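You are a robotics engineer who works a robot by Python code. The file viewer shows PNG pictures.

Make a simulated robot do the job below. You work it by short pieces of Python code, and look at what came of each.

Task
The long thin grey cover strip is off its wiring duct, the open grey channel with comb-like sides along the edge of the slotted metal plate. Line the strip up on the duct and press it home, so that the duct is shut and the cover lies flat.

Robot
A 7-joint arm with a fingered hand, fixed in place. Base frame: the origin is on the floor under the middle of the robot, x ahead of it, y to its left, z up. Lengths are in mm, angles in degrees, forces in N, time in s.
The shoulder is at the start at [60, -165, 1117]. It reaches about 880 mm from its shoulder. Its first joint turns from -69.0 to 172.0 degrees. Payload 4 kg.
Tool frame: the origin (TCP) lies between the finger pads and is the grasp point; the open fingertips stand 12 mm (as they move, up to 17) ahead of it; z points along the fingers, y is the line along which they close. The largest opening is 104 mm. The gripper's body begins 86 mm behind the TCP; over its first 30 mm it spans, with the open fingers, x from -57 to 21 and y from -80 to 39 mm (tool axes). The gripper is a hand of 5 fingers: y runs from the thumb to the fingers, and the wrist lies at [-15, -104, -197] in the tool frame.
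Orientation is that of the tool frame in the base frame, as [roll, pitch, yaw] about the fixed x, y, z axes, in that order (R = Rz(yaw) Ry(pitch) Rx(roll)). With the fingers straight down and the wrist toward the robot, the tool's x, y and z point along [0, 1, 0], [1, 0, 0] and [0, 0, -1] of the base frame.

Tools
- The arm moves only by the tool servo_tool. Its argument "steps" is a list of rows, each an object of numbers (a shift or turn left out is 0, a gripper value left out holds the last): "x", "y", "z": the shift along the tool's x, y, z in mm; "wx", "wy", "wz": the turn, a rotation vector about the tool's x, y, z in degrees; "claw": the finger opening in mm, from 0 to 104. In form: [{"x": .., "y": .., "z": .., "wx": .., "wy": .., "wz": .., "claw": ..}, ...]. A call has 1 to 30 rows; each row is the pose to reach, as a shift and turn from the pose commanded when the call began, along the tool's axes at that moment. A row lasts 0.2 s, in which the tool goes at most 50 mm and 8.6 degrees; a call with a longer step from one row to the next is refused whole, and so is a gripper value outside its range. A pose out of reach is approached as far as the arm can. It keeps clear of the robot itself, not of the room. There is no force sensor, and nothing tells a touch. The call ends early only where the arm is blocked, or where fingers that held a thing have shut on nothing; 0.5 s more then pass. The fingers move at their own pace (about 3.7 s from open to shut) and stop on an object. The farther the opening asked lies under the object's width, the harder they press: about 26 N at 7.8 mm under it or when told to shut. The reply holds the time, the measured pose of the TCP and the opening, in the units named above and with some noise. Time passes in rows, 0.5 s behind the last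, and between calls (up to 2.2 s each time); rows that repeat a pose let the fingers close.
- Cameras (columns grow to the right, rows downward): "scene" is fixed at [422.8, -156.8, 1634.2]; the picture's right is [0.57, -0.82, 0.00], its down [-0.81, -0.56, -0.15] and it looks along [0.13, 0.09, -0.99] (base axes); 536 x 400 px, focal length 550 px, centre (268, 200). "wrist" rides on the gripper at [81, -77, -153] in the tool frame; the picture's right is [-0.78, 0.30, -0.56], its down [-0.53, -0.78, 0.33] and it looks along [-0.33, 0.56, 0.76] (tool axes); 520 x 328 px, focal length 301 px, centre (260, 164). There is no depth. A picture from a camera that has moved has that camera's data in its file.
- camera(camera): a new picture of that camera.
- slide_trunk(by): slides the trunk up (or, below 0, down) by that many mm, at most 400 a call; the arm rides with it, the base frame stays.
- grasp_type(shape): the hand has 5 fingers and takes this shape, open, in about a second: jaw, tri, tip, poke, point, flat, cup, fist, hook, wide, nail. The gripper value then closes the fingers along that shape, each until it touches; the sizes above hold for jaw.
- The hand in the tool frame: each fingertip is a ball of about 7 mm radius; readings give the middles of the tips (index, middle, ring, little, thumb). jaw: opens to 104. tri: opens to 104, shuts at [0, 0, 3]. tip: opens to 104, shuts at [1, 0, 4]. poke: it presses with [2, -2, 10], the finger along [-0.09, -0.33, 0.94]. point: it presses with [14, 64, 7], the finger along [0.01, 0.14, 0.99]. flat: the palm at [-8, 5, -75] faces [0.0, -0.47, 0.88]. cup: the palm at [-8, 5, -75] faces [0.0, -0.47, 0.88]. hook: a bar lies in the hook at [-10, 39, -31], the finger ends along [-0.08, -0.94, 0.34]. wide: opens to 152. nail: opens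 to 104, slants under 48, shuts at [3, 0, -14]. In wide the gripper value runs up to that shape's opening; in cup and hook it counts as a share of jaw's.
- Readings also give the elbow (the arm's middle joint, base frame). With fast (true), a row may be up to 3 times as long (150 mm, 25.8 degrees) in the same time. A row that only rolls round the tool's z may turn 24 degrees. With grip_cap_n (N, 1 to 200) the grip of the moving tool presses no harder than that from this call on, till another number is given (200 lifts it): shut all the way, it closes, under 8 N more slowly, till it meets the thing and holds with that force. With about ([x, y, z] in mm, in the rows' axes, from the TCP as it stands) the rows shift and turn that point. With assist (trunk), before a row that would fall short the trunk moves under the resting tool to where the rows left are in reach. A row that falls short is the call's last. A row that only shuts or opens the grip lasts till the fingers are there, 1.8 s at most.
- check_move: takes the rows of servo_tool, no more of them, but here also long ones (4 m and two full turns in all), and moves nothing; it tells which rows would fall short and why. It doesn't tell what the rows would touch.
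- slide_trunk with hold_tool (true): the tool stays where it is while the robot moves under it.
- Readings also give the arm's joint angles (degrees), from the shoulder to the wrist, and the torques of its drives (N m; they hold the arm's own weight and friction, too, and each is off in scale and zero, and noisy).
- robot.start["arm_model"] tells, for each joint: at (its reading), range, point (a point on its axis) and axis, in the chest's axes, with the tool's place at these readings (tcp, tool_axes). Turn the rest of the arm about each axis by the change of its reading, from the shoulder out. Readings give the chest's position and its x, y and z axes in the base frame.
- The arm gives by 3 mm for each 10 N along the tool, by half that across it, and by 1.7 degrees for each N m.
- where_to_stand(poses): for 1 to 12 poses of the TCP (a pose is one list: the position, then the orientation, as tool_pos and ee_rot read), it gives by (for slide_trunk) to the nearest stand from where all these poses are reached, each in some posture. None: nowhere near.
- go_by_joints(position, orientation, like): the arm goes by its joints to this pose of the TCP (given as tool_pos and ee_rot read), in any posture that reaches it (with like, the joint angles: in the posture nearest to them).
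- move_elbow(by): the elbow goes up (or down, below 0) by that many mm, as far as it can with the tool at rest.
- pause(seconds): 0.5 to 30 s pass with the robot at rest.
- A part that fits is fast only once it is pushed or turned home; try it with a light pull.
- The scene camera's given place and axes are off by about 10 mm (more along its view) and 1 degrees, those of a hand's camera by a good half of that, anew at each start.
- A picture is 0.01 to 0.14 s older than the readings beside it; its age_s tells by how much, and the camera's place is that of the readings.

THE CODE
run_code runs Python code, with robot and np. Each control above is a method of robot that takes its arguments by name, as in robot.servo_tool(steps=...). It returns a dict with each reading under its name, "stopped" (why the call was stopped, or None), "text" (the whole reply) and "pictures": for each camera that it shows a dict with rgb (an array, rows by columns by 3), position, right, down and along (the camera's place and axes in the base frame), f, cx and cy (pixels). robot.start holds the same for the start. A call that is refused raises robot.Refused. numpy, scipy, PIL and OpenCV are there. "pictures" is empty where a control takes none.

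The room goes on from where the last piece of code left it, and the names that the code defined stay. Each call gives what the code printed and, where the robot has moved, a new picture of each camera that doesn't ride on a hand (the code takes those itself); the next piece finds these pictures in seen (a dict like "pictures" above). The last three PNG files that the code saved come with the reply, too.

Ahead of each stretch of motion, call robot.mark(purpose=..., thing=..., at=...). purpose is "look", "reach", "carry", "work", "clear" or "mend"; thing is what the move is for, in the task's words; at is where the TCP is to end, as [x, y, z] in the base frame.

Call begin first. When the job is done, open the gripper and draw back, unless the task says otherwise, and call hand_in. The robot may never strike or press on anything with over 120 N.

Request:
begin()

```text
The code runs in /workdir/runs/start0.
clock: 0.0
tool_pos: [496.5, 68.2, 992.6]
ee_rot: [-179.9, 0.0, 89.9]
opening: 103.8
shape: jaw
fingertips: [[6.3, 57.6, 2.8], [-11.1, 59.4, 3.4], [-27.9, 59.0, -0.3], [-43.0, 57.0, -18.5], [-0.3, -58.2, 2.0]]
joint angles: [104.0, 20.6, -91.4, 112.2, -113.6, 89.4, -88.1]
joint torques: [16.4, 1.78, 7.95, -0.88, -0.8, -0.02, -0.15]
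elbow: [374.4, -263.8, 1195.1]
trunk travel left (down, up): [-612.0, 298.0]
chest position: [3.9, -1.4, 1117.3]
chest axes: [[1.0, 0.0, -0.0028], [0.0, 1.0, 0.0014], [0.0028, -0.0014, 1.0]]
at 0 s; pictures: scene
```

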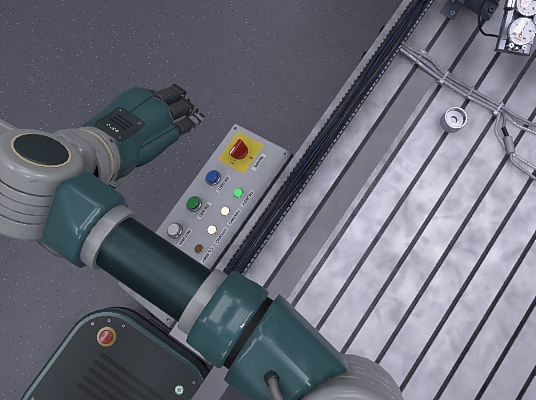

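```python
from PIL import Image
import json
print({k:v for k,v in robot.start.items() if k not in('pictures',)})
def save(p,name,s=2):
    im=Image.fromarray(np.asarray(p['rgb']).astype(np.uint8))
    im=im.resize((im.width*s,im.height*s),Image.LANCZOS); im.save(name)
r=robot.camera(camera='scene'); S0=r['pictures']['scene']; save(S0,'s0.png',3)
r=robot.camera(camera='wrist'); W0=r['pictures']['wrist']; save(W0,'w0.png',3)
for p in (S0,W0): print({k:v for k,v in p.items() if k!='rgb'})
```

```text
{'stopped': None, 'text': 'clock: 0.0\ntool_pos: [496.5, 68.2, 992.6]\nee_rot: [-179.9, 0.0, 89.9]\nopening: 103.8\nshape: jaw\nfingertips: [[6.3, 57.6, 2.8], [-11.1, 59.4, 3.4], [-27.9, 59.0, -0.3], [-43.0, 57.0, -18.5], [-0.3, -58.2, 2.0]]\njoint angles: [104.0, 20.6, -91.4, 112.2, -113.6, 89.4, -88.1]\njoint torques: [16.4, 1.78, 7.95, -0.88, -0.8, -0.02, -0.15]\nelbow: [374.4, -263.8, 1195.1]\ntrunk travel left (down, up): [-612.0, 298.0]\nchest position: [3.9, -1.4, 1117.3]\nchest axes: [[1.0, 0.0, -0.0028], [0.0, 1.0, 0.0014], [0.0028, -0.0014, 1.0]]', 'clock': 0.0, 'tool_pos': [496.5, 68.2, 992.6], 'ee_rot': [-179.9, 0.0, 89.9], 'opening': 103.8, 'shape': 'jaw', 'fingertips': [[6.3, 57.6, 2.8], [-11.1, 59.4, 3.4], [-27.9, 59.0, -0.3], [-43.0, 57.0, -18.5], [-0.3, -58.2, 2.0]], 'joint angles': [104.0, 20.6, -91.4, 112.2, -113.6, 89.4, -88.1], 'joint torques': [16.4, 1.78, 7.95, -0.88, -0.8, -0.02, -0.15], 'elbow': [374.4, -263.8, 1195.1], 'trunk travel left (down, up)': [-612.0, 298.0], 'chest position': [3.9, -1.4, 1117.3], 'chest axes': [[1.0, 0.0, -0.0028], [0.0, 1.0, 0.0014], [0.0028, -0.0014, 1.0]], 'arm_model': {'at': [104.02, 20.63, -91.39, 112.15, -113.6, 89.43, -88.07], 'range': [[-66.0, 170.0], [-23.0, 147.0], [-147.0, 147.0], [2.0, 144.0], [-164.0, 164.0], [-115.0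, 115.0], [-172.0, 172.0]], 'point': [[56.9, -93.5, 0.2], [56.9, -163.5, 0.3], [149.5, -199.4, 23.7], [372.4, -264.5, 79.6], [389.7, -161.6, 81.3], [385.3, 55.9, 74.8], [418.6, 55.8, 31.1]], 'axis': [[0.0, -1.0, 0.0014], [0.245, -0.0013, -0.9695], [0.9074, -0.352, 0.2297], [-0.2366, 0.024, 0.9713], [-0.0203, 0.9994, -0.0297], [-0.7954, -0.0342, -0.6051], [0.6055, -0.0014, -0.7958]], 'slides': [False, False, False, False, False, False, False], 'tcp': [490.6, 70.5, -121.9], 'tool_axes': [[0.0004, 1.0, -0.0014], [1.0, -0.0004, 0.0046], [0.0046, -0.0014, -1.0]]}}
{'position': array([ 422.8, -156.8, 1634.2]), 'right': array([ 0.5654, -0.8248,  0.    ]), 'down': array([-0.8149, -0.5587, -0.1542]), 'along': array([ 0.1272,  0.0872, -0.988 ]), 'f': 549.5, 'cx': 268.0, 'cy': 200.0, 'age_s': 0.034}
{'position': array([ 420.2,  149.3, 1142.9]), 'right': array([ 0.2957, -0.7771,  0.5556]), 'down': array([-0.7772, -0.5339, -0.3331]), 'along': array([ 0.5555, -0.3333, -0.7618]), 'f': 300.8, 'cx': 260.0, 'cy': 164.0, 'age_s': 0.039}
at 0 s; pictures: s0.png, w0.png
```

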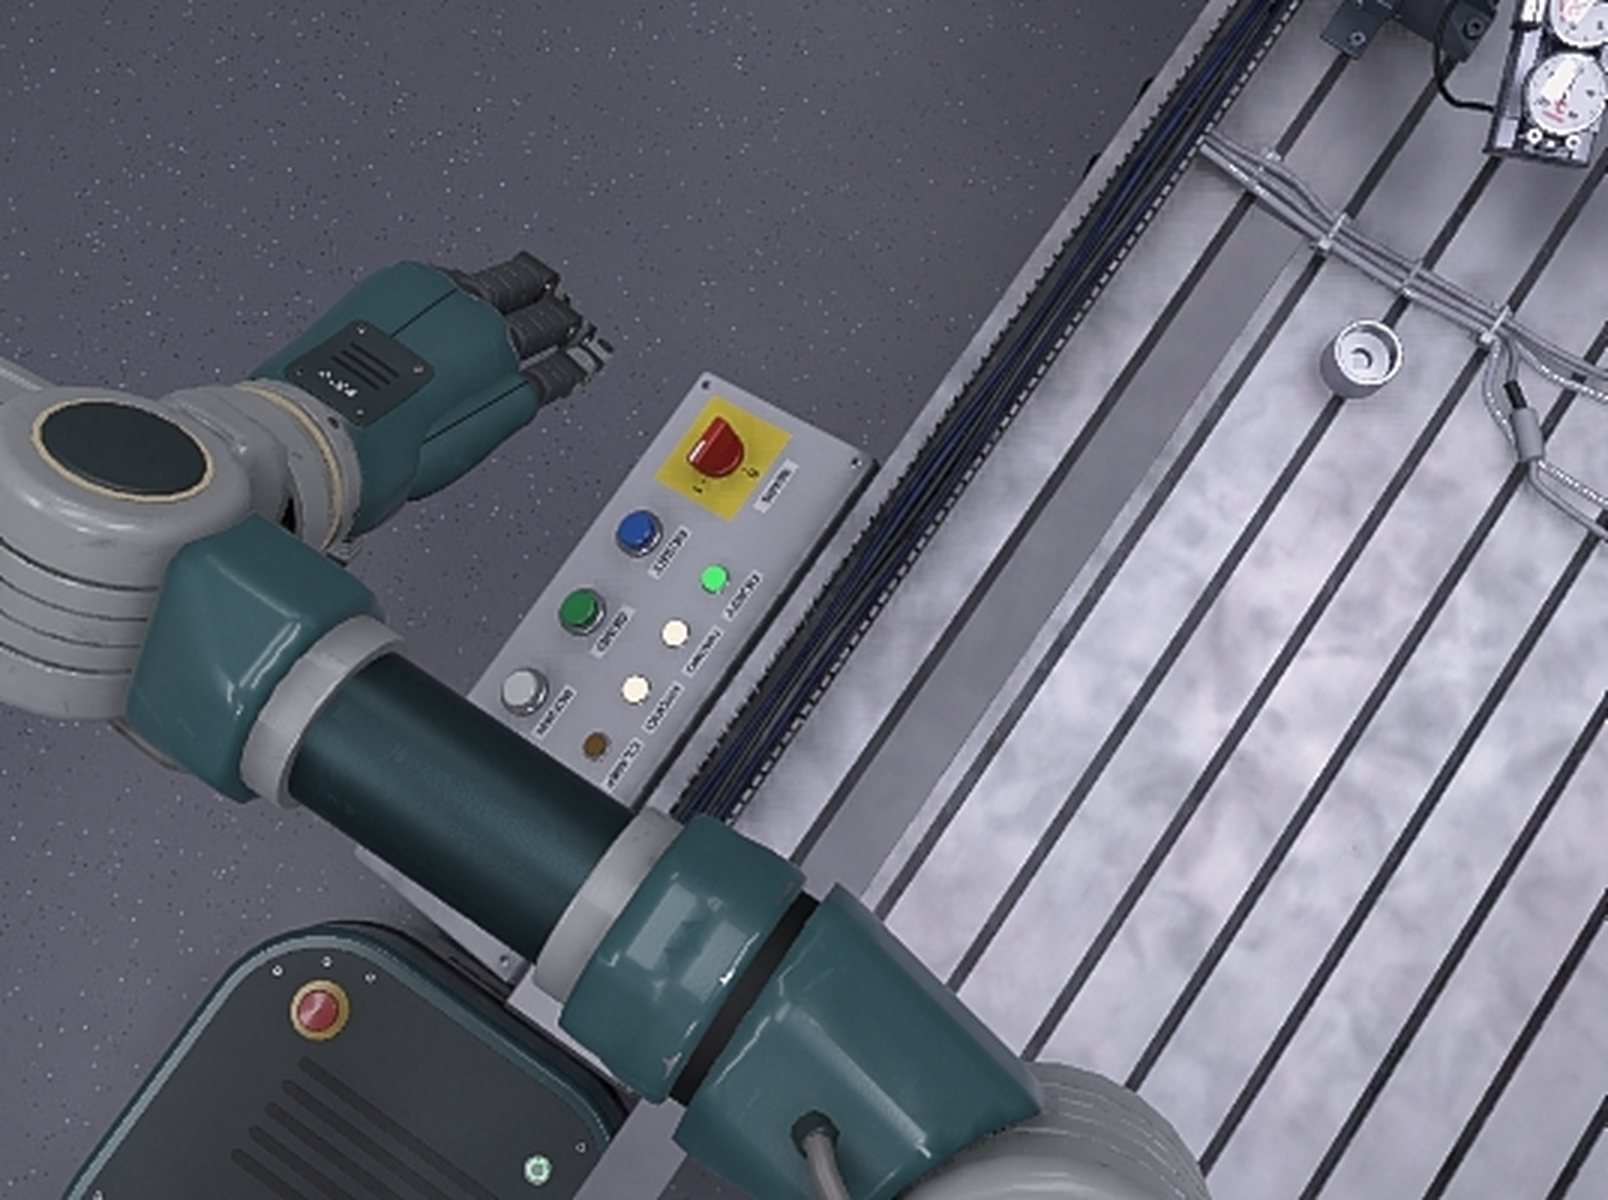

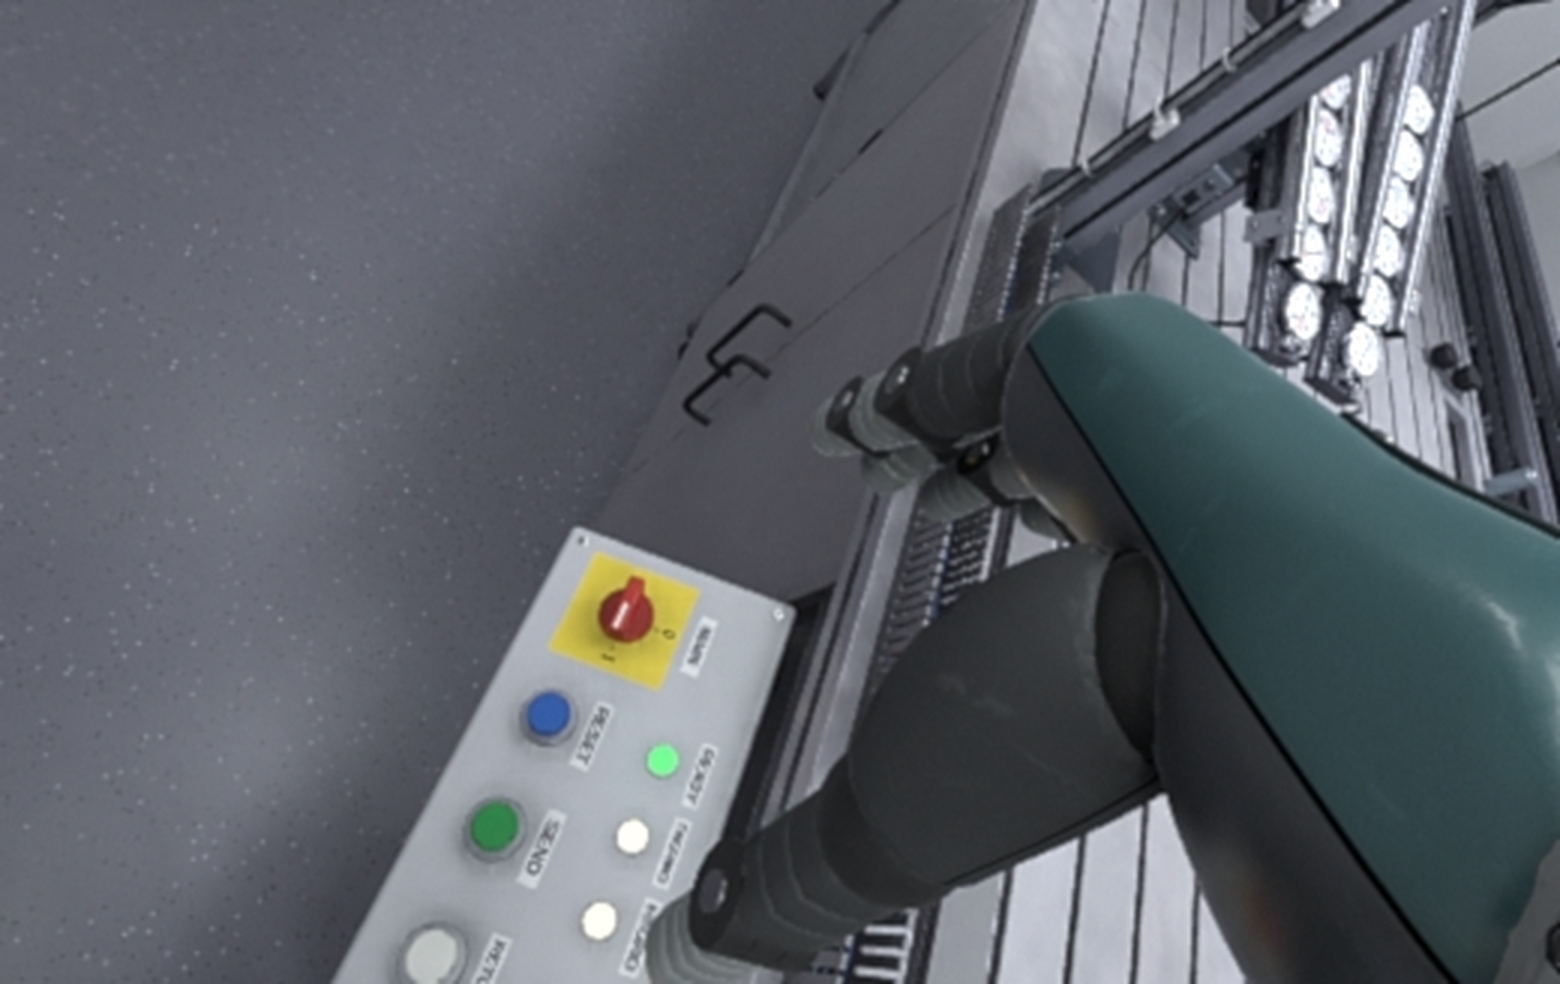

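```python
import cv2
def avg(cam,n=8):
    ps=[robot.camera(camera=cam)['pictures'][cam] for _ in range(n)]
    p=dict(ps[-1]); p['rgb']=np.mean([np.asarray(q['rgb'],float) for q in ps],0); return p
def ray(p,u,v):
    d=np.array(p['along'])+np.array(p['right'])*(u-p['cx'])/p['f']+np.array(p['down'])*(v-p['cy'])/p['f']
    return np.array(p['position'],float),d/np.linalg.norm(d)
def onz(p,u,v,z):
    o,d=ray(p,u,v); return o+d*(z-o[2])/d[2]
def proj(p,X):
    X=np.asarray(X,float)-p['position']; z=X@p['along']
    return np.stack([p['cx']+p['f']*(X@p['right'])/z,p['cy']+p['f']*(X@p['down'])/z],-1)
def tri(obs):
    A=np.zeros((3,3));b=np.zeros(3)
    for p,u,v in obs:
        o,d=ray(p,u,v);M=np.eye(3)-np.outer(d,d);A+=M;b+=M@o
    X=np.linalg.solve(A,b)
    return X,[np.round(proj(p,X)-[u,v],1) for p,u,v in obs]
def crop(p,box,s,name,gam=1.0):
    a=np.clip(np.asarray(p['rgb'],float),0,255)[box[1]:box[3],box[0]:box[2]]
    a=255*(a/255)**gam
    Image.fromarray(a.astype(np.uint8)).resize((a.shape[1]*s,a.shape[0]*s),Image.BICUBIC).save(name)
S0=avg('scene');W0=avg('wrist')
for n,a,b in [('ready',(714,579),(662,761)),('l2',(675,632),(631,836)),('l3',(636,689),(599,920)),('screw1',(706,384),(582,540)),('screw2',(856,462),(779,613)),('blue',(637,530),(548,713))]:
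    X,e=tri([(S0,a[0]/3,a[1]/3),(W0,b[0]/3,b[1]/3)]);print(n,X.round(1),e)
crop(S0,(330,0,536,150),7,'a.png',0.7)
crop(S0,(150,200,350,400),7,'b.png',0.7)
crop(W0,(230,20,400,328),5,'c.png',0.7)
print(robot.camera(camera='scene')['text'])
```

```text
ready [532.4 -25.1 734.3] [array([ 2. , -7.5]), array([-1.3,  9.3])]
l2 [496.2 -25.  730.9] [array([ 2.6, -7.2]), array([-1.9,  9.7])]
l3 [458.8 -26.1 727.6] [array([ 3.3, -7.1]), array([-2.7, 10.7])]
screw1 [625.2  51.1 708.2] [array([-0. , -7.3]), array([0.1, 7.9])]
screw2 [627.9 -52.4 748.9] [array([ 0.7, -7.7]), array([-0.1,  8. ])]
blue [532.9  30.5 715.3] [array([ 1.6, -7.5]), array([-1.3,  9.5])]
taken
at 0 s; pictures: a.png, b.png, c.png
```

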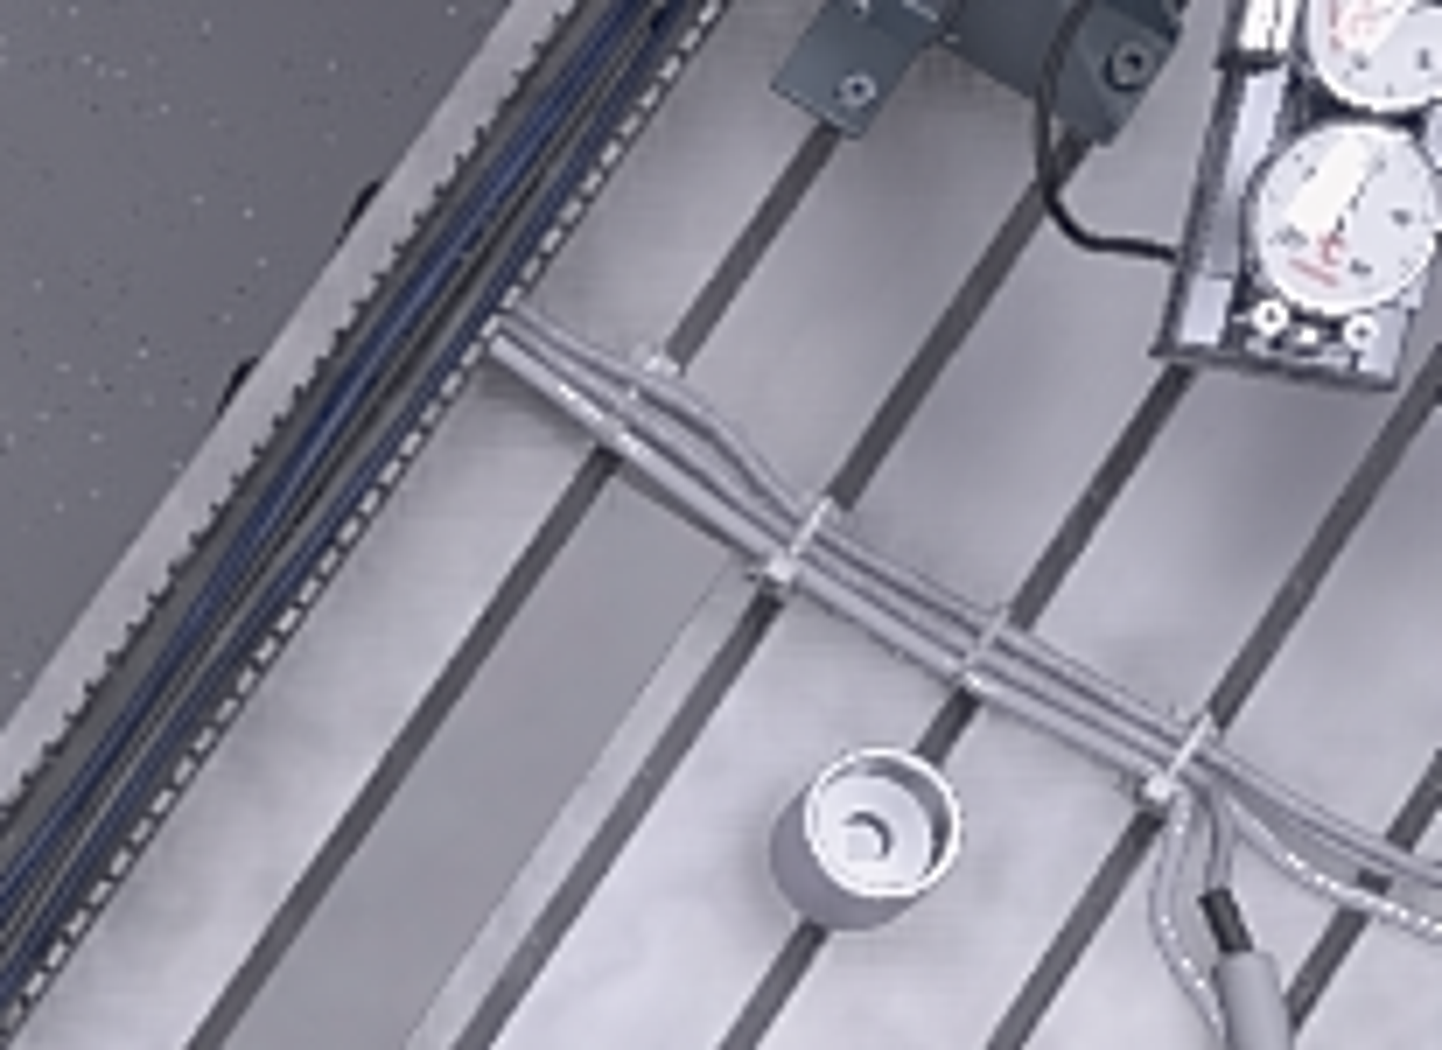

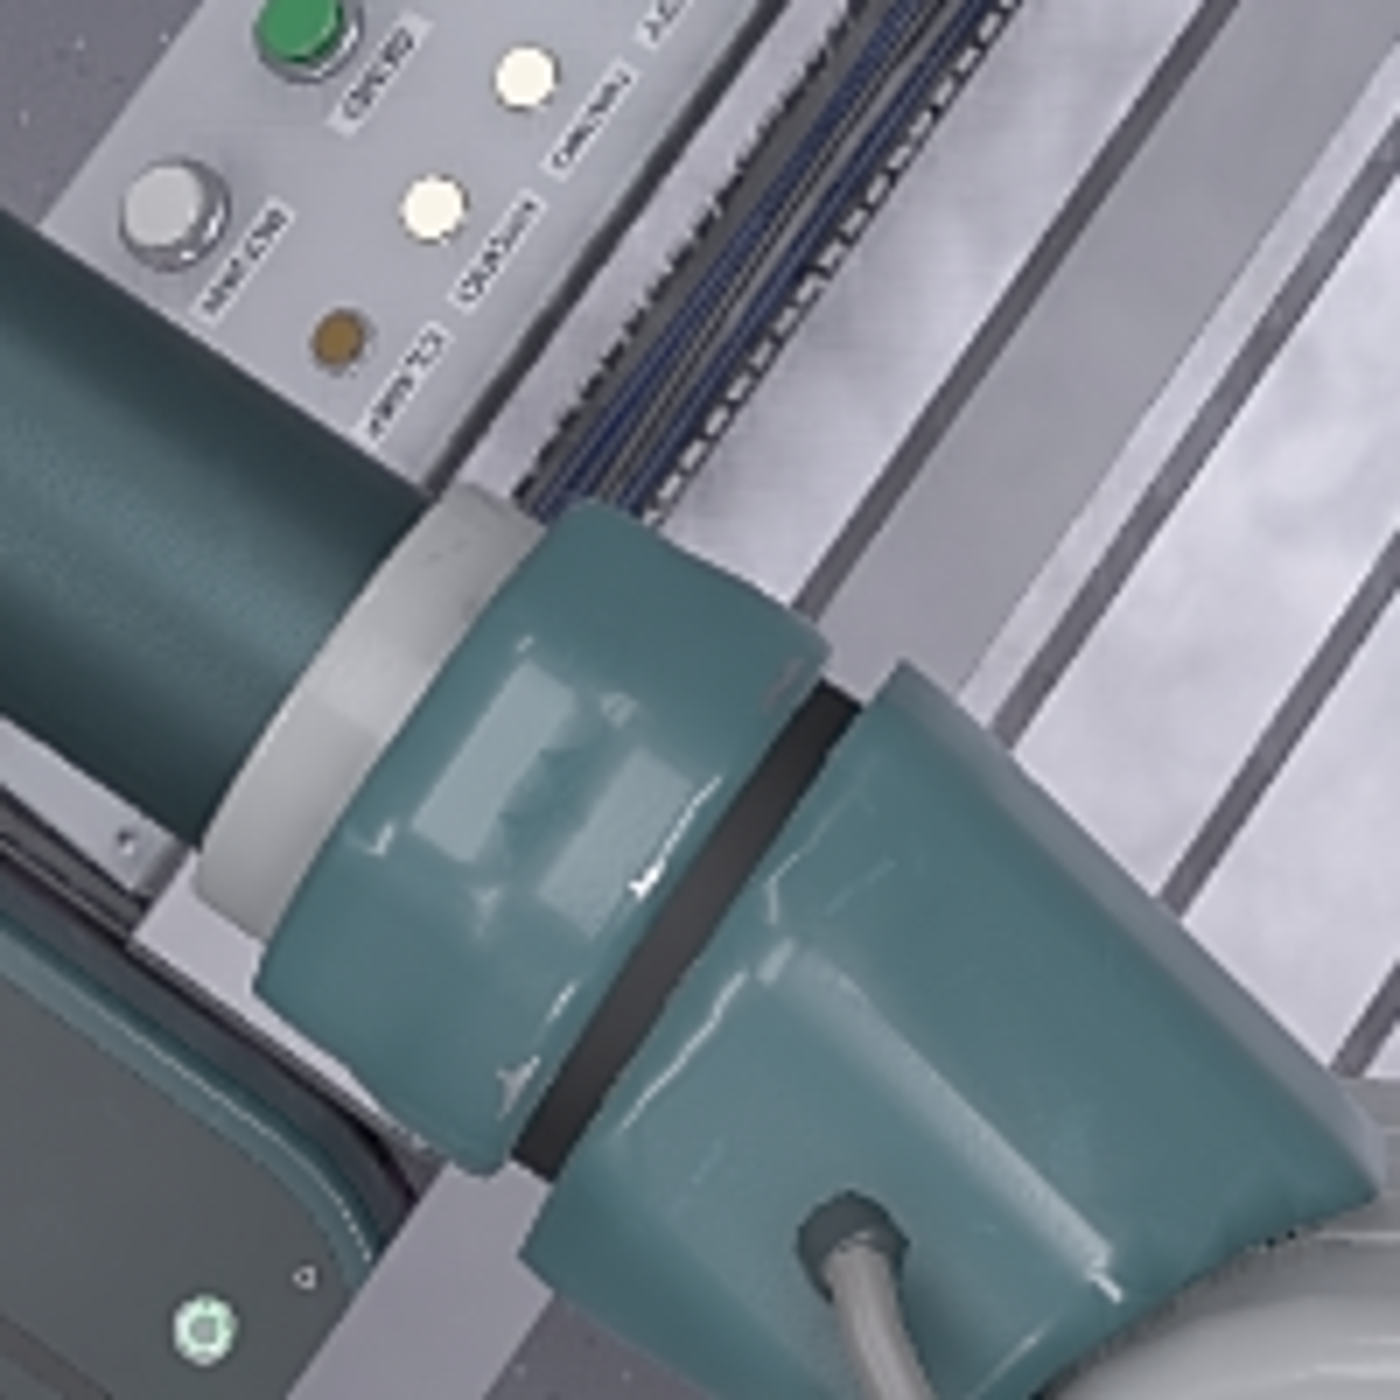

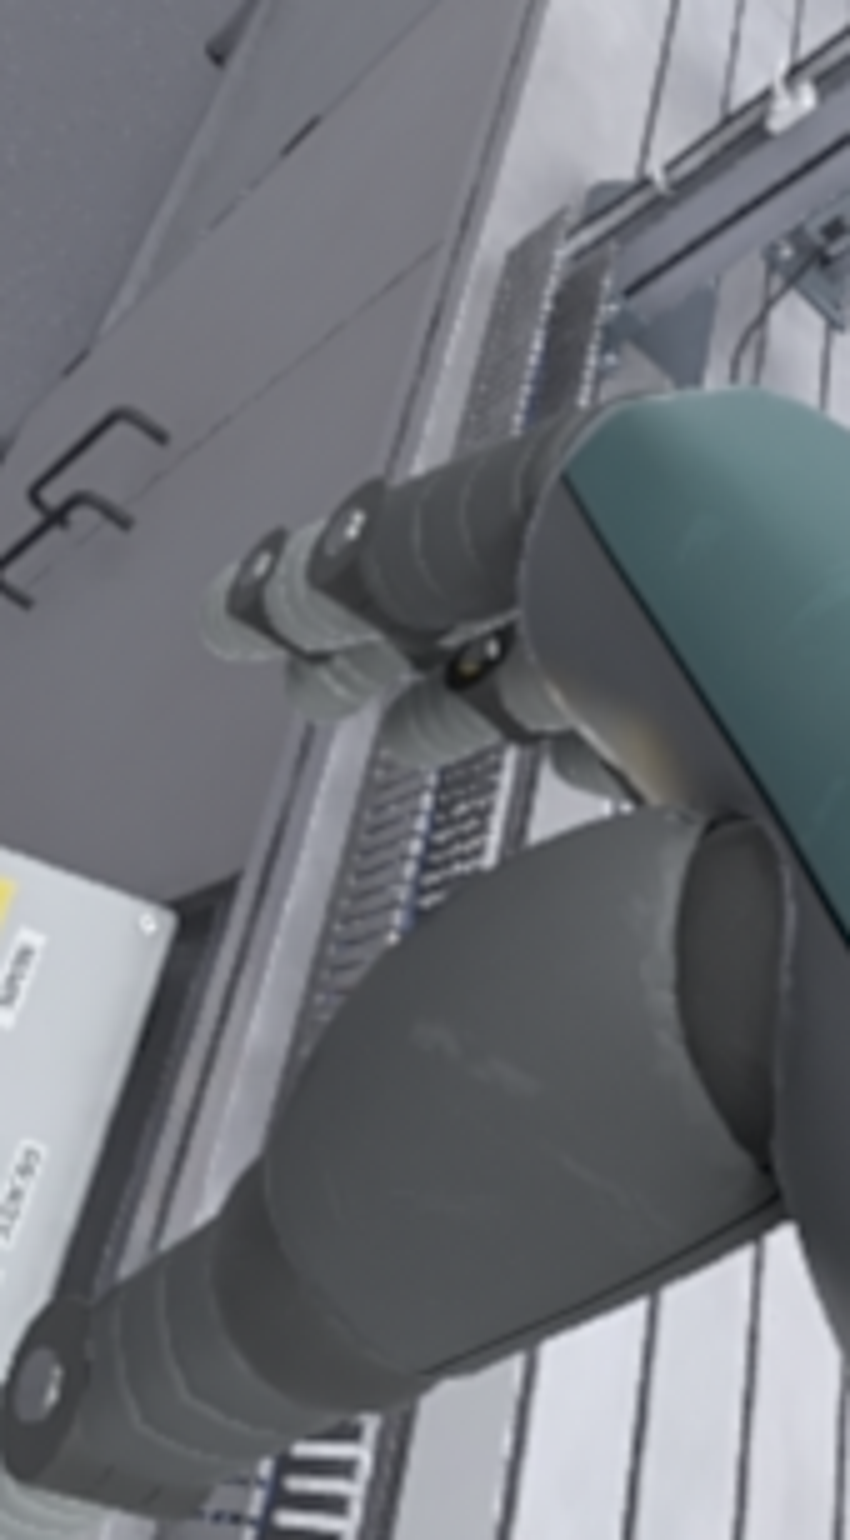

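```python
def top(p,z,xr,yr,s,name=None,gam=0.8,grid=100):
    xs=np.arange(xr[0],xr[1],1/s); ys=np.arange(yr[1],yr[0],-1/s)
    X,Y=np.meshgrid(xs,ys); P=np.stack([X,Y,np.full_like(X,z)],-1)
    uv=proj(p,P).astype(np.float32)-0.5
    uv[((P-p['position'])@p['along'])<1]=-10
    a=cv2.remap(np.asarray(p['rgb'],np.float32),uv[...,0],uv[...,1],cv2.INTER_CUBIC)
    a=(255*(np.clip(a,0,255)/255)**gam).astype(np.uint8).copy()
    for x in range(int(np.ceil(xr[0]/grid)*grid),xr[1],grid):
        u=int((x-xr[0])*s); cv2.line(a,(u,0),(u,12),(255,255,0),1); cv2.putText(a,str(x),(u+2,24),0,0.45,(255,255,0),1)
    for y in range(int(np.ceil(yr[0]/grid*2)*grid/2),yr[1],grid//2):
        v=int((yr[1]-y)*s); cv2.line(a,(0,v),(12,v),(255,255,0),1); cv2.putText(a,str(y),(14,v+4),0,0.45,(255,255,0),1)
    if name: Image.fromarray(a).save(name)
    return a
top(S0,770,(0,1250),(-450,150),1.3,'a.png');top(W0,770,(300,1550),(-450,150),1.3,'b.png')
```

```text
at 0 s; pictures: a.png, b.png
```

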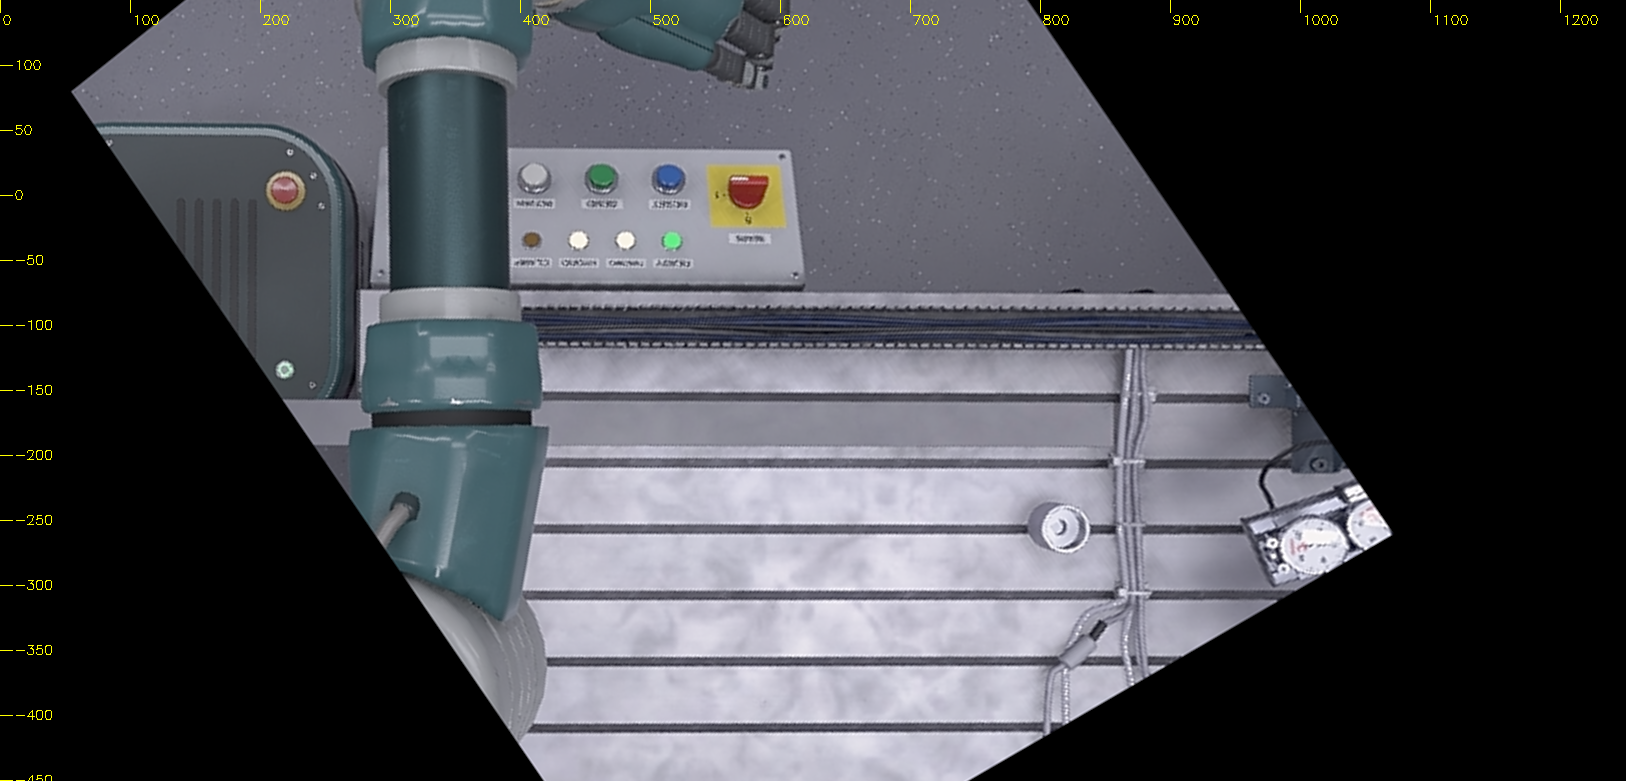

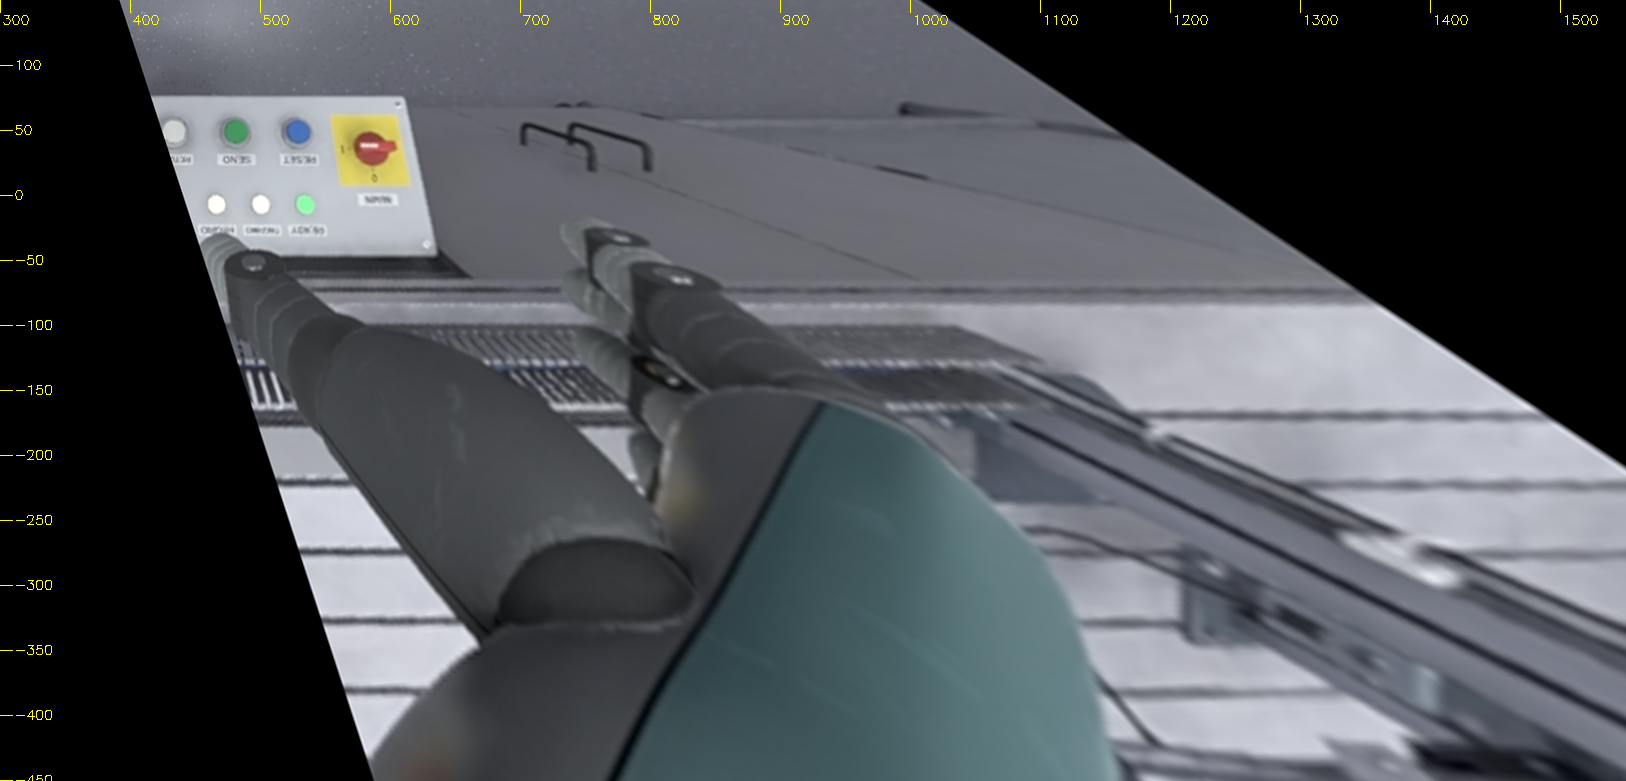

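```python
from scipy.spatial.transform import Rotation as Rot, Slerp
def RE(e): return Rot.from_euler('xyz',e,degrees=True)
cmd={'p':np.array([496.5,68.2,992.6]),'R':RE([180,0,90])}
def rows_for(poses):
    out=[]
    for p,R,c in poses:
        d=cmd['R'].inv().apply(np.asarray(p,float)-cmd['p']); w=(cmd['R'].inv()*R).as_rotvec(degrees=True)
        r=dict(x=float(d[0]),y=float(d[1]),z=float(d[2]),wx=float(w[0]),wy=float(w[1]),wz=float(w[2]))
        if c is not None: r['claw']=float(c)
        out.append(r)
    return out
def line(p,R=None,claw=None,step=35,astep=7,p0=None,R0=None,ease=True):
    p0=cmd['p'] if p0 is None else np.asarray(p0,float); R0=cmd['R'] if R0 is None else R0
    R=R0 if R is None else R; p=np.asarray(p,float)
    k=1.2 if ease else 1
    n=int(max(1,np.ceil(k*np.linalg.norm(p-p0)/step),np.ceil(k*np.degrees((R0.inv()*R).magnitude())/astep)))
    sl=Slerp([0,1],Rot.concatenate([R0,R])); t=np.arange(1,n+1)/n
    if ease: t=np.clip(0.6*t+0.4*(3*t**2-2*t**3),0,1)
    return [(p0+(p-p0)*s,sl(s),claw) for s in t]
LOG=[]
def show(r):
    for k in ('stopped','clock','tool_pos','ee_rot','opening','fingertips','joint angles','joint torques','elbow','chest position'):
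        print(k,r.get(k))
def go(poses,quiet=False,**kw):
    r=robot.servo_tool(steps=rows_for(poses),**kw)
    cmd['p']=np.asarray(poses[-1][0],float);cmd['R']=poses[-1][1]
    LOG.append((cmd['p'].copy(),cmd['R'],r))
    if r['stopped'] or 'short' in r['text']: print(r['text'])
    elif not quiet: print('cmd',cmd['p'].round(1));show(r)
    return r
RG=RE([180,0,180])
print(robot.check_move(steps=rows_for([([500,-50,960],RE([180,0,135]),None),([500,-170,900],RG,None),([500,-170,800],RG,None),([500,-100,870],RG,None),([650,-100,845],RG,None)]))['text'])
for xs in ([330,500,650],[650,800],[900],[950],[980]):
    print(xs,robot.where_to_stand(poses=[[x,-100,840,180,0,180] for x in xs])['text'])
    print(xs,robot.where_to_stand(poses=[[x,-100,840,180,0,110] for x in xs])['text'])
```

```text
would fall short: row 2, 3, 4, 5 (row 2: joint 7 at its end (1 is at the shoulder); short by 108.0 mm and 36.0 degrees; another posture of the arm reaches the last pose; with assist the robot looks for a place from which the rows are in reach)
fingertips at the last pose, as now bent (base frame): [[643.0, -41.0, 842.0], [660.0, -40.0, 841.0], [677.0, -40.0, 845.0], [692.0, -42.0, 864.0], [648.0, -158.0, 843.0]]
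[330, 500, 650] by: 0.0
[330, 500, 650] by: 100.0
[650, 800] by: None
[650, 800] by: None
[900] by: None
[900] by: None
[950] by: None
[950] by: None
[980] by: None
[980] by: None
at 0 s; pictures: scene
```

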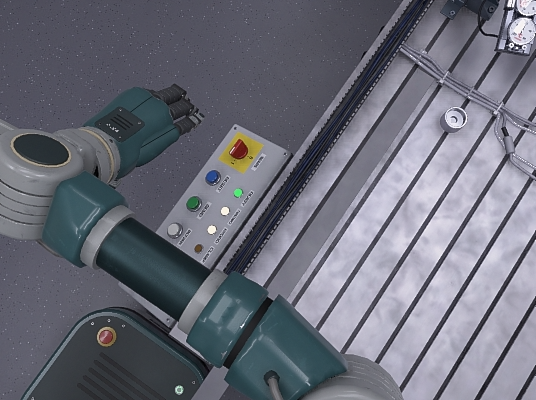

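```python
from scipy.optimize import least_squares
AM=robot.start['arm_model'];Q0=np.array(AM['at']);PT=np.array(AM['point']);AX=np.array(AM['axis']);RNG=np.array(AM['range'])
CH=np.array(robot.start['chest position']);CA=np.array(robot.start['chest axes']).T
def fk(q,dz=0,full=False):
    R=np.eye(3);t=np.zeros(3);pts=[]
    for i in range(7):
        pts.append(R@PT[i]+t)
        Ri=Rot.from_rotvec(AX[i]/np.linalg.norm(AX[i])*np.radians(q[i]-Q0[i])).as_matrix()
        t=t+R@(PT[i]-Ri@PT[i]);R=R@Ri
    p=CA@(R@np.array(AM['tcp'])+t)+CH+[0,0,dz];M=CA@R@np.array(AM['tool_axes']).T
    if full: return p,M,np.array(pts)@CA.T+CH+[0,0,dz]
    return p,M
def ik(p,R,q0,dz=0,w=0.01):
    def f(q):
        pp,M=fk(q,dz); return np.r_[pp-p,3*(R.inv()*Rot.from_matrix(M)).as_rotvec(degrees=True),w*(q-q0)]
    s=least_squares(f,np.clip(q0,RNG[:,0]+1,RNG[:,1]-1),bounds=(RNG[:,0],RNG[:,1]));return s.x,np.linalg.norm(s.fun[:6])
print(fk(Q0))
rng=np.random.default_rng(0)
for yaw in (180,0):
  for p in ([500,-170,800],[650,-100,840]):
    print(yaw,p);sol=[]
    for k in range(25):
        q,e=ik(np.array(p),RE([180,0,yaw]),rng.uniform(RNG[:,0],RNG[:,1]))
        if e<1: sol.append((q,fk(q,full=True)[2][3]))
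    for q,el in sorted(sol,key=lambda s:-s[1][2]): print('  ',q.round(0),el.round(0))
```

```text
(array([494.15868,  69.27066, 994.12502]), array([[ 3.96080000e-04,  1.00001288e+00,  1.80000000e-03],
       [ 1.00000196e+00, -4.06440000e-04,  0.00000000e+00],
       [-1.12000000e-06,  1.79944000e-03, -1.00001484e+00]]))
180 [500, -170, 800]
   [113. -12. 147.  93.  81.  74.  23.] [ 376. -104. 1231.]
   [ 113.  -12.  147.   93.  -99.  -74. -157.] [ 376. -104. 1231.]
   [ 112.  -14.  145.   93.  -98.  -76. -157.] [ 377.  -95. 1224.]
   [-66. 137.  30.  93. -17.  39.  83.] [ 300. -391. 1205.]
   [ 113.   45. -147.   93.  -21.   40.   86.] [ 297. -397. 1198.]
   [ 113.   45. -147.   93.  -21.   40.   86.] [ 297. -397. 1198.]
   [102. -23. 129.  93.  94.  90.  22.] [ 375.  -46. 1174.]
   [ 77.  58. -93.  93. -63.  58. 112.] [ 253. -443. 1073.]
   [ 44.  50. -45.  93.  95. -79. -61.] [ 230. -418.  964.]
   [ 37.  44. -31.  93.  87. -88. -61.] [ 226. -392.  924.]
   [  31.   34.  -17.   93. -103.   99.  118.] [ 225. -352.  885.]
   [  30.   31.  -13.   93. -106.  102.  117.] [ 226. -338.  874.]
   [  30.   30.  -12.   93.   73. -103.  -64.] [ 226. -331.  870.]
   [  29.   26.   -8.   93.   69. -107.  -65.] [ 228. -314.  860.]
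   [  29.   24.   -6.   93.   67. -109.  -66.] [ 229. -304.  855.]
180 [650, -100, 840]
   [103. -10. 147.  52.  75.  78.  57.] [ 392. -114. 1179.]
   [103. -10. 147.  52.  75.  78.  57.] [ 392. -114. 1179.]
   [ 99. -16. 132.  52.  90.  86.  56.] [ 390.  -88. 1155.]
   [ 84. -21.  93.  52. 123. 101.  60.] [ 383.  -59. 1081.]
   [ 83.  29. -91.  52. 124. -70. -75.] [ 366. -312. 1080.]
   [ 75.  28. -73.  52. -72.  77. 108.] [ 361. -307. 1044.]
   [ 70.  26. -60.  52. -82.  82. 109.] [ 359. -298. 1020.]
   [  58.   -2.   14.   52. -154.  111.   94.] [ 359. -155.  953.]
0 [500, -170, 800]
   [ 114.   15. -147.  101.  -83.   74.  -18.] [ 370. -243. 1238.]
   [ 106.   24. -134.  101.   87.  -87.  162.] [ 368. -292. 1192.]
   [  77.   36.  -93.  101.   62. -115.  154.] [ 341. -347. 1050.]
   [  77.   36.  -93.  101.   62. -115.  154.] [ 341. -347. 1050.]
   [  77.   36.  -93.  101.   62. -115.  154.] [ 341. -347. 1050.]
   [  24.  -23.    3.  101.  114.  111. -117.] [208. -33. 840.]
   [  24.  -23.    3.  101.  114.  111. -117.] [208. -33. 840.]
   [  24.  -23.    3.  101.  -66. -111.   63.] [208. -33. 840.]
   [  24.  -23.    3.  101.  -66. -111.   63.] [208. -33. 840.]
   [  24.  -23.    3.  101.  -66. -111.   63.] [208. -33. 840.]
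   [  24.  -22.    3.  101.  -66. -112.   63.] [208. -37. 838.]
   [  24.  -19.   -1.  101.  118.  115. -115.] [211. -56. 831.]
   [  24.  -19.   -1.  101.  -62. -115.   65.] [211. -56. 831.]
   [  24.  -19.   -1.  101.  -62. -115.   65.] [211. -56. 831.]
   [  24.  -19.   -1.  101.  -62. -115.   65.] [211. -56. 831.]
0 [650, -100, 840]
   [ 105.   -2. -147.   55.  -68.   82.  -46.] [ 393. -140. 1190.]
   [ 104.   -0. -142.   55.  -73.   85.  -45.] [ 395. -151. 1182.]
   [  97.    6. -124.   55.  -90.   94.  -44.] [ 400. -183. 1149.]
   [  96.    6. -122.   55.  -92.   95.  -44.] [ 400. -186. 1144.]
   [  96.    7. -121.   55.  -93.   96.  -44.] [ 400. -187. 1141.]
   [  96.    7. -120.   55.  -94.   96.  -44.] [ 400. -188. 1140.]
   [  92.    9. -111.   55. -103.  101.  -45.] [ 400. -197. 1120.]
   [  87.   10. -101.   55. -112.  105.  -46.] [ 399. -204. 1097.]
   [  86.   10.  -99.   55. -114.  106.  -46.] [ 398. -205. 1092.]
   [  76.   10.  -77.   55. -136.  115.  -53.] [ 390. -203. 1040.]
   [  76.   10.  -77.   55.   44. -115.  127.] [ 390. -203. 1040.]
   [ 55. -23.  10.  55. 119. 108. -97.] [329. -35. 951.]
   [  55.  -23.   10.   55.  -61. -108.   83.] [329. -35. 951.]
   [  54.  -15.   -6.   55.  -44. -115.   88.] [339. -73. 943.]
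at 0 s; pictures: none, as the robot has not moved
```

```python
RG=RE([180,0,0])
Rc0=np.array([W0['right'],W0['down'],W0['along']]).T
Rt0=RE(robot.start['ee_rot']).as_matrix()
CT_R=Rt0.T@Rc0; CT_p=Rt0.T@(W0['position']-robot.start['tool_pos']);print(CT_p,CT_R.T)
def wcam(p,R):
    M=R.as_matrix()@CT_R
    return dict(position=np.array(p)+R.apply(CT_p),right=M[:,0],down=M[:,1],along=M[:,2],f=300.8,cx=260,cy=164)
key={'dnear':[300,-100,830],'dfar':[1000,-100,830],'snear':[150,-172,797],'sfar':[845,-172,797],'smid':[500,-172,797]}
for p,yaw in [([498,20,985],65),([500,-10,975],50),([500,-40,965],35),([500,-60,960],20),([500,-100,940],10),([500,-100,940],0),([500,-130,910],0),([500,-170,870],0),([500,-172,800],0),([650,-100,860],0)]:
    c=wcam(p,RE([180,0,yaw]));print(p,yaw,{k:proj(c,v).round(0).tolist() for k,v in key.items()})
print(robot.check_move(steps=rows_for([([500,-10,975],RE([180,0,50]),None),([500,-100,940],RE([180,0,10]),None),([500,-170,870],RG,None),([500,-170,800],RG,None),([500,-170,870],RG,None),([560,-100,870],RG,None),([660,-100,835],RG,None)]))['text'])
```

```text
[  80.96670792  -76.70363635 -150.16635568] [[-0.77658272  0.29608569 -0.55611761]
 [-0.53525566 -0.77568443  0.33445433]
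 [-0.33232996  0.55740962  0.7608283 ]]
[498, 20, 985] 65 {'dnear': [288.0, 459.0], 'dfar': [252.0, -34.0], 'snear': [337.0, 611.0], 'sfar': [279.0, 58.0], 'smid': [300.0, 251.0]}
[500, -10, 975] 50 {'dnear': [306.0, 421.0], 'dfar': [165.0, -96.0], 'snear': [370.0, 521.0], 'sfar': [221.0, 15.0], 'smid': [282.0, 221.0]}
[500, -40, 965] 35 {'dnear': [319.0, 389.0], 'dfar': [32.0, -165.0], 'snear': [389.0, 445.0], 'sfar': [143.0, -24.0], 'smid': [260.0, 200.0]}
[500, -60, 960] 20 {'dnear': [330.0, 353.0], 'dfar': [-181.0, -235.0], 'snear': [397.0, 375.0], 'sfar': [42.0, -48.0], 'smid': [238.0, 186.0]}
[500, -100, 940] 10 {'dnear': [340.0, 359.0], 'dfar': [-561.0, -349.0], 'snear': [406.0, 355.0], 'sfar': [-83.0, -64.0], 'smid': [218.0, 194.0]}
[500, -100, 940] 0 {'dnear': [347.0, 324.0], 'dfar': [-1067.0, -419.0], 'snear': [404.0, 307.0], 'sfar': [-187.0, -55.0], 'smid': [209.0, 188.0]}
[500, -130, 910] 0 {'dnear': [366.0, 359.0], 'dfar': [-1876.0, -728.0], 'snear': [424.0, 330.0], 'sfar': [-272.0, -81.0], 'smid': [210.0, 204.0]}
[500, -170, 870] 0 {'dnear': [402.0, 424.0], 'dfar': [-13829.0, -5282.0], 'snear': [457.0, 370.0], 'sfar': [-471.0, -141.0], 'smid': [213.0, 235.0]}
[500, -172, 800] 0 {'dnear': [505.0, 464.0], 'dfar': [2860.0, 1413.0], 'snear': [531.0, 385.0], 'sfar': [-865.0, -465.0], 'smid': [261.0, 221.0]}
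[650, -100, 860] 0 {'dnear': [499.0, 379.0], 'dfar': [-693.0, -313.0], 'snear': [519.0, 347.0], 'sfar': [23.0, 11.0], 'smid': [358.0, 238.0]}
every row is in reach
fingertips at the last pose, as now bent (base frame): [[664.0, -157.0, 832.0], [647.0, -158.0, 831.0], [630.0, -158.0, 835.0], [615.0, -156.0, 854.0], [659.0, -40.0, 833.0]]
at 0 s; pictures: scene
```

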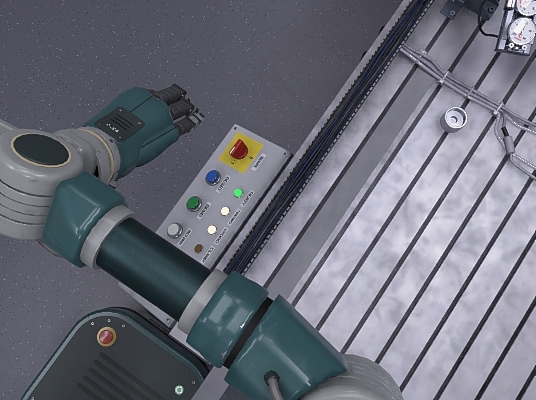

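```python
for p,yaw in [([492,0,985],48),([485,-70,965],0),([490,-80,965],0)]:
    c=wcam(p,RE([180,0,yaw]));print(p,yaw,{k:proj(c,v).round(0).tolist() for k,v in key.items()})
t=robot.check_move(steps=rows_for([([492,0,985],RE([180,0,48]),None),([485,-70,965],RG,None),([500,-170,870],RG,None),([500,-170,800],RG,None)]))['text'];print(t)
assert 'every row' in t
robot.mark(purpose='reach',thing='cover strip',at=[500,-172,802])
r=go(line([492,0,985],RE([180,0,48]),claw=80))
W1=avg('wrist');S1=avg('scene');r1=r
save(W1,'w.png',3);save(S1,'s.png',3)
```

```text
[492, 0, 985] 48 {'dnear': [307.0, 397.0], 'dfar': [156.0, -97.0], 'snear': [369.0, 487.0], 'sfar': [215.0, 12.0], 'smid': [280.0, 211.0]}
[485, -70, 965] 0 {'dnear': [326.0, 292.0], 'dfar': [-796.0, -336.0], 'snear': [385.0, 283.0], 'sfar': [-152.0, -55.0], 'smid': [200.0, 167.0]}
[490, -80, 965] 0 {'dnear': [327.0, 302.0], 'dfar': [-826.0, -327.0], 'snear': [386.0, 291.0], 'sfar': [-157.0, -46.0], 'smid': [200.0, 175.0]}
every row is in reach
fingertips at the last pose, as now bent (base frame): [[504.0, -227.0, 797.0], [487.0, -228.0, 796.0], [470.0, -228.0, 800.0], [455.0, -226.0, 819.0], [499.0, -110.0, 798.0]]
cmd [492.   0. 985.]
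stopped None
clock 2.8
tool_pos [490.3, 1.7, 985.2]
ee_rot [-179.7, 0.2, 48.0]
opening 79.3
fingertips [[5.9, 46.7, 3.9], [-10.7, 47.7, 4.3], [-26.9, 47.9, 0.1], [-43.2, 48.5, -15.1], [0.5, -48.5, 3.3]]
joint angles [115.0, 17.5, -104.7, 109.3, -97.7, 100.1, -51.0]
joint torques [15.95, 2.09, 6.85, -2.16, -0.57, 0.58, -0.18]
elbow [360.1, -248.1, 1253.4]
chest position [3.8, -1.2, 1117.0]
at 3 s; pictures: scene, w.png, s.png
```

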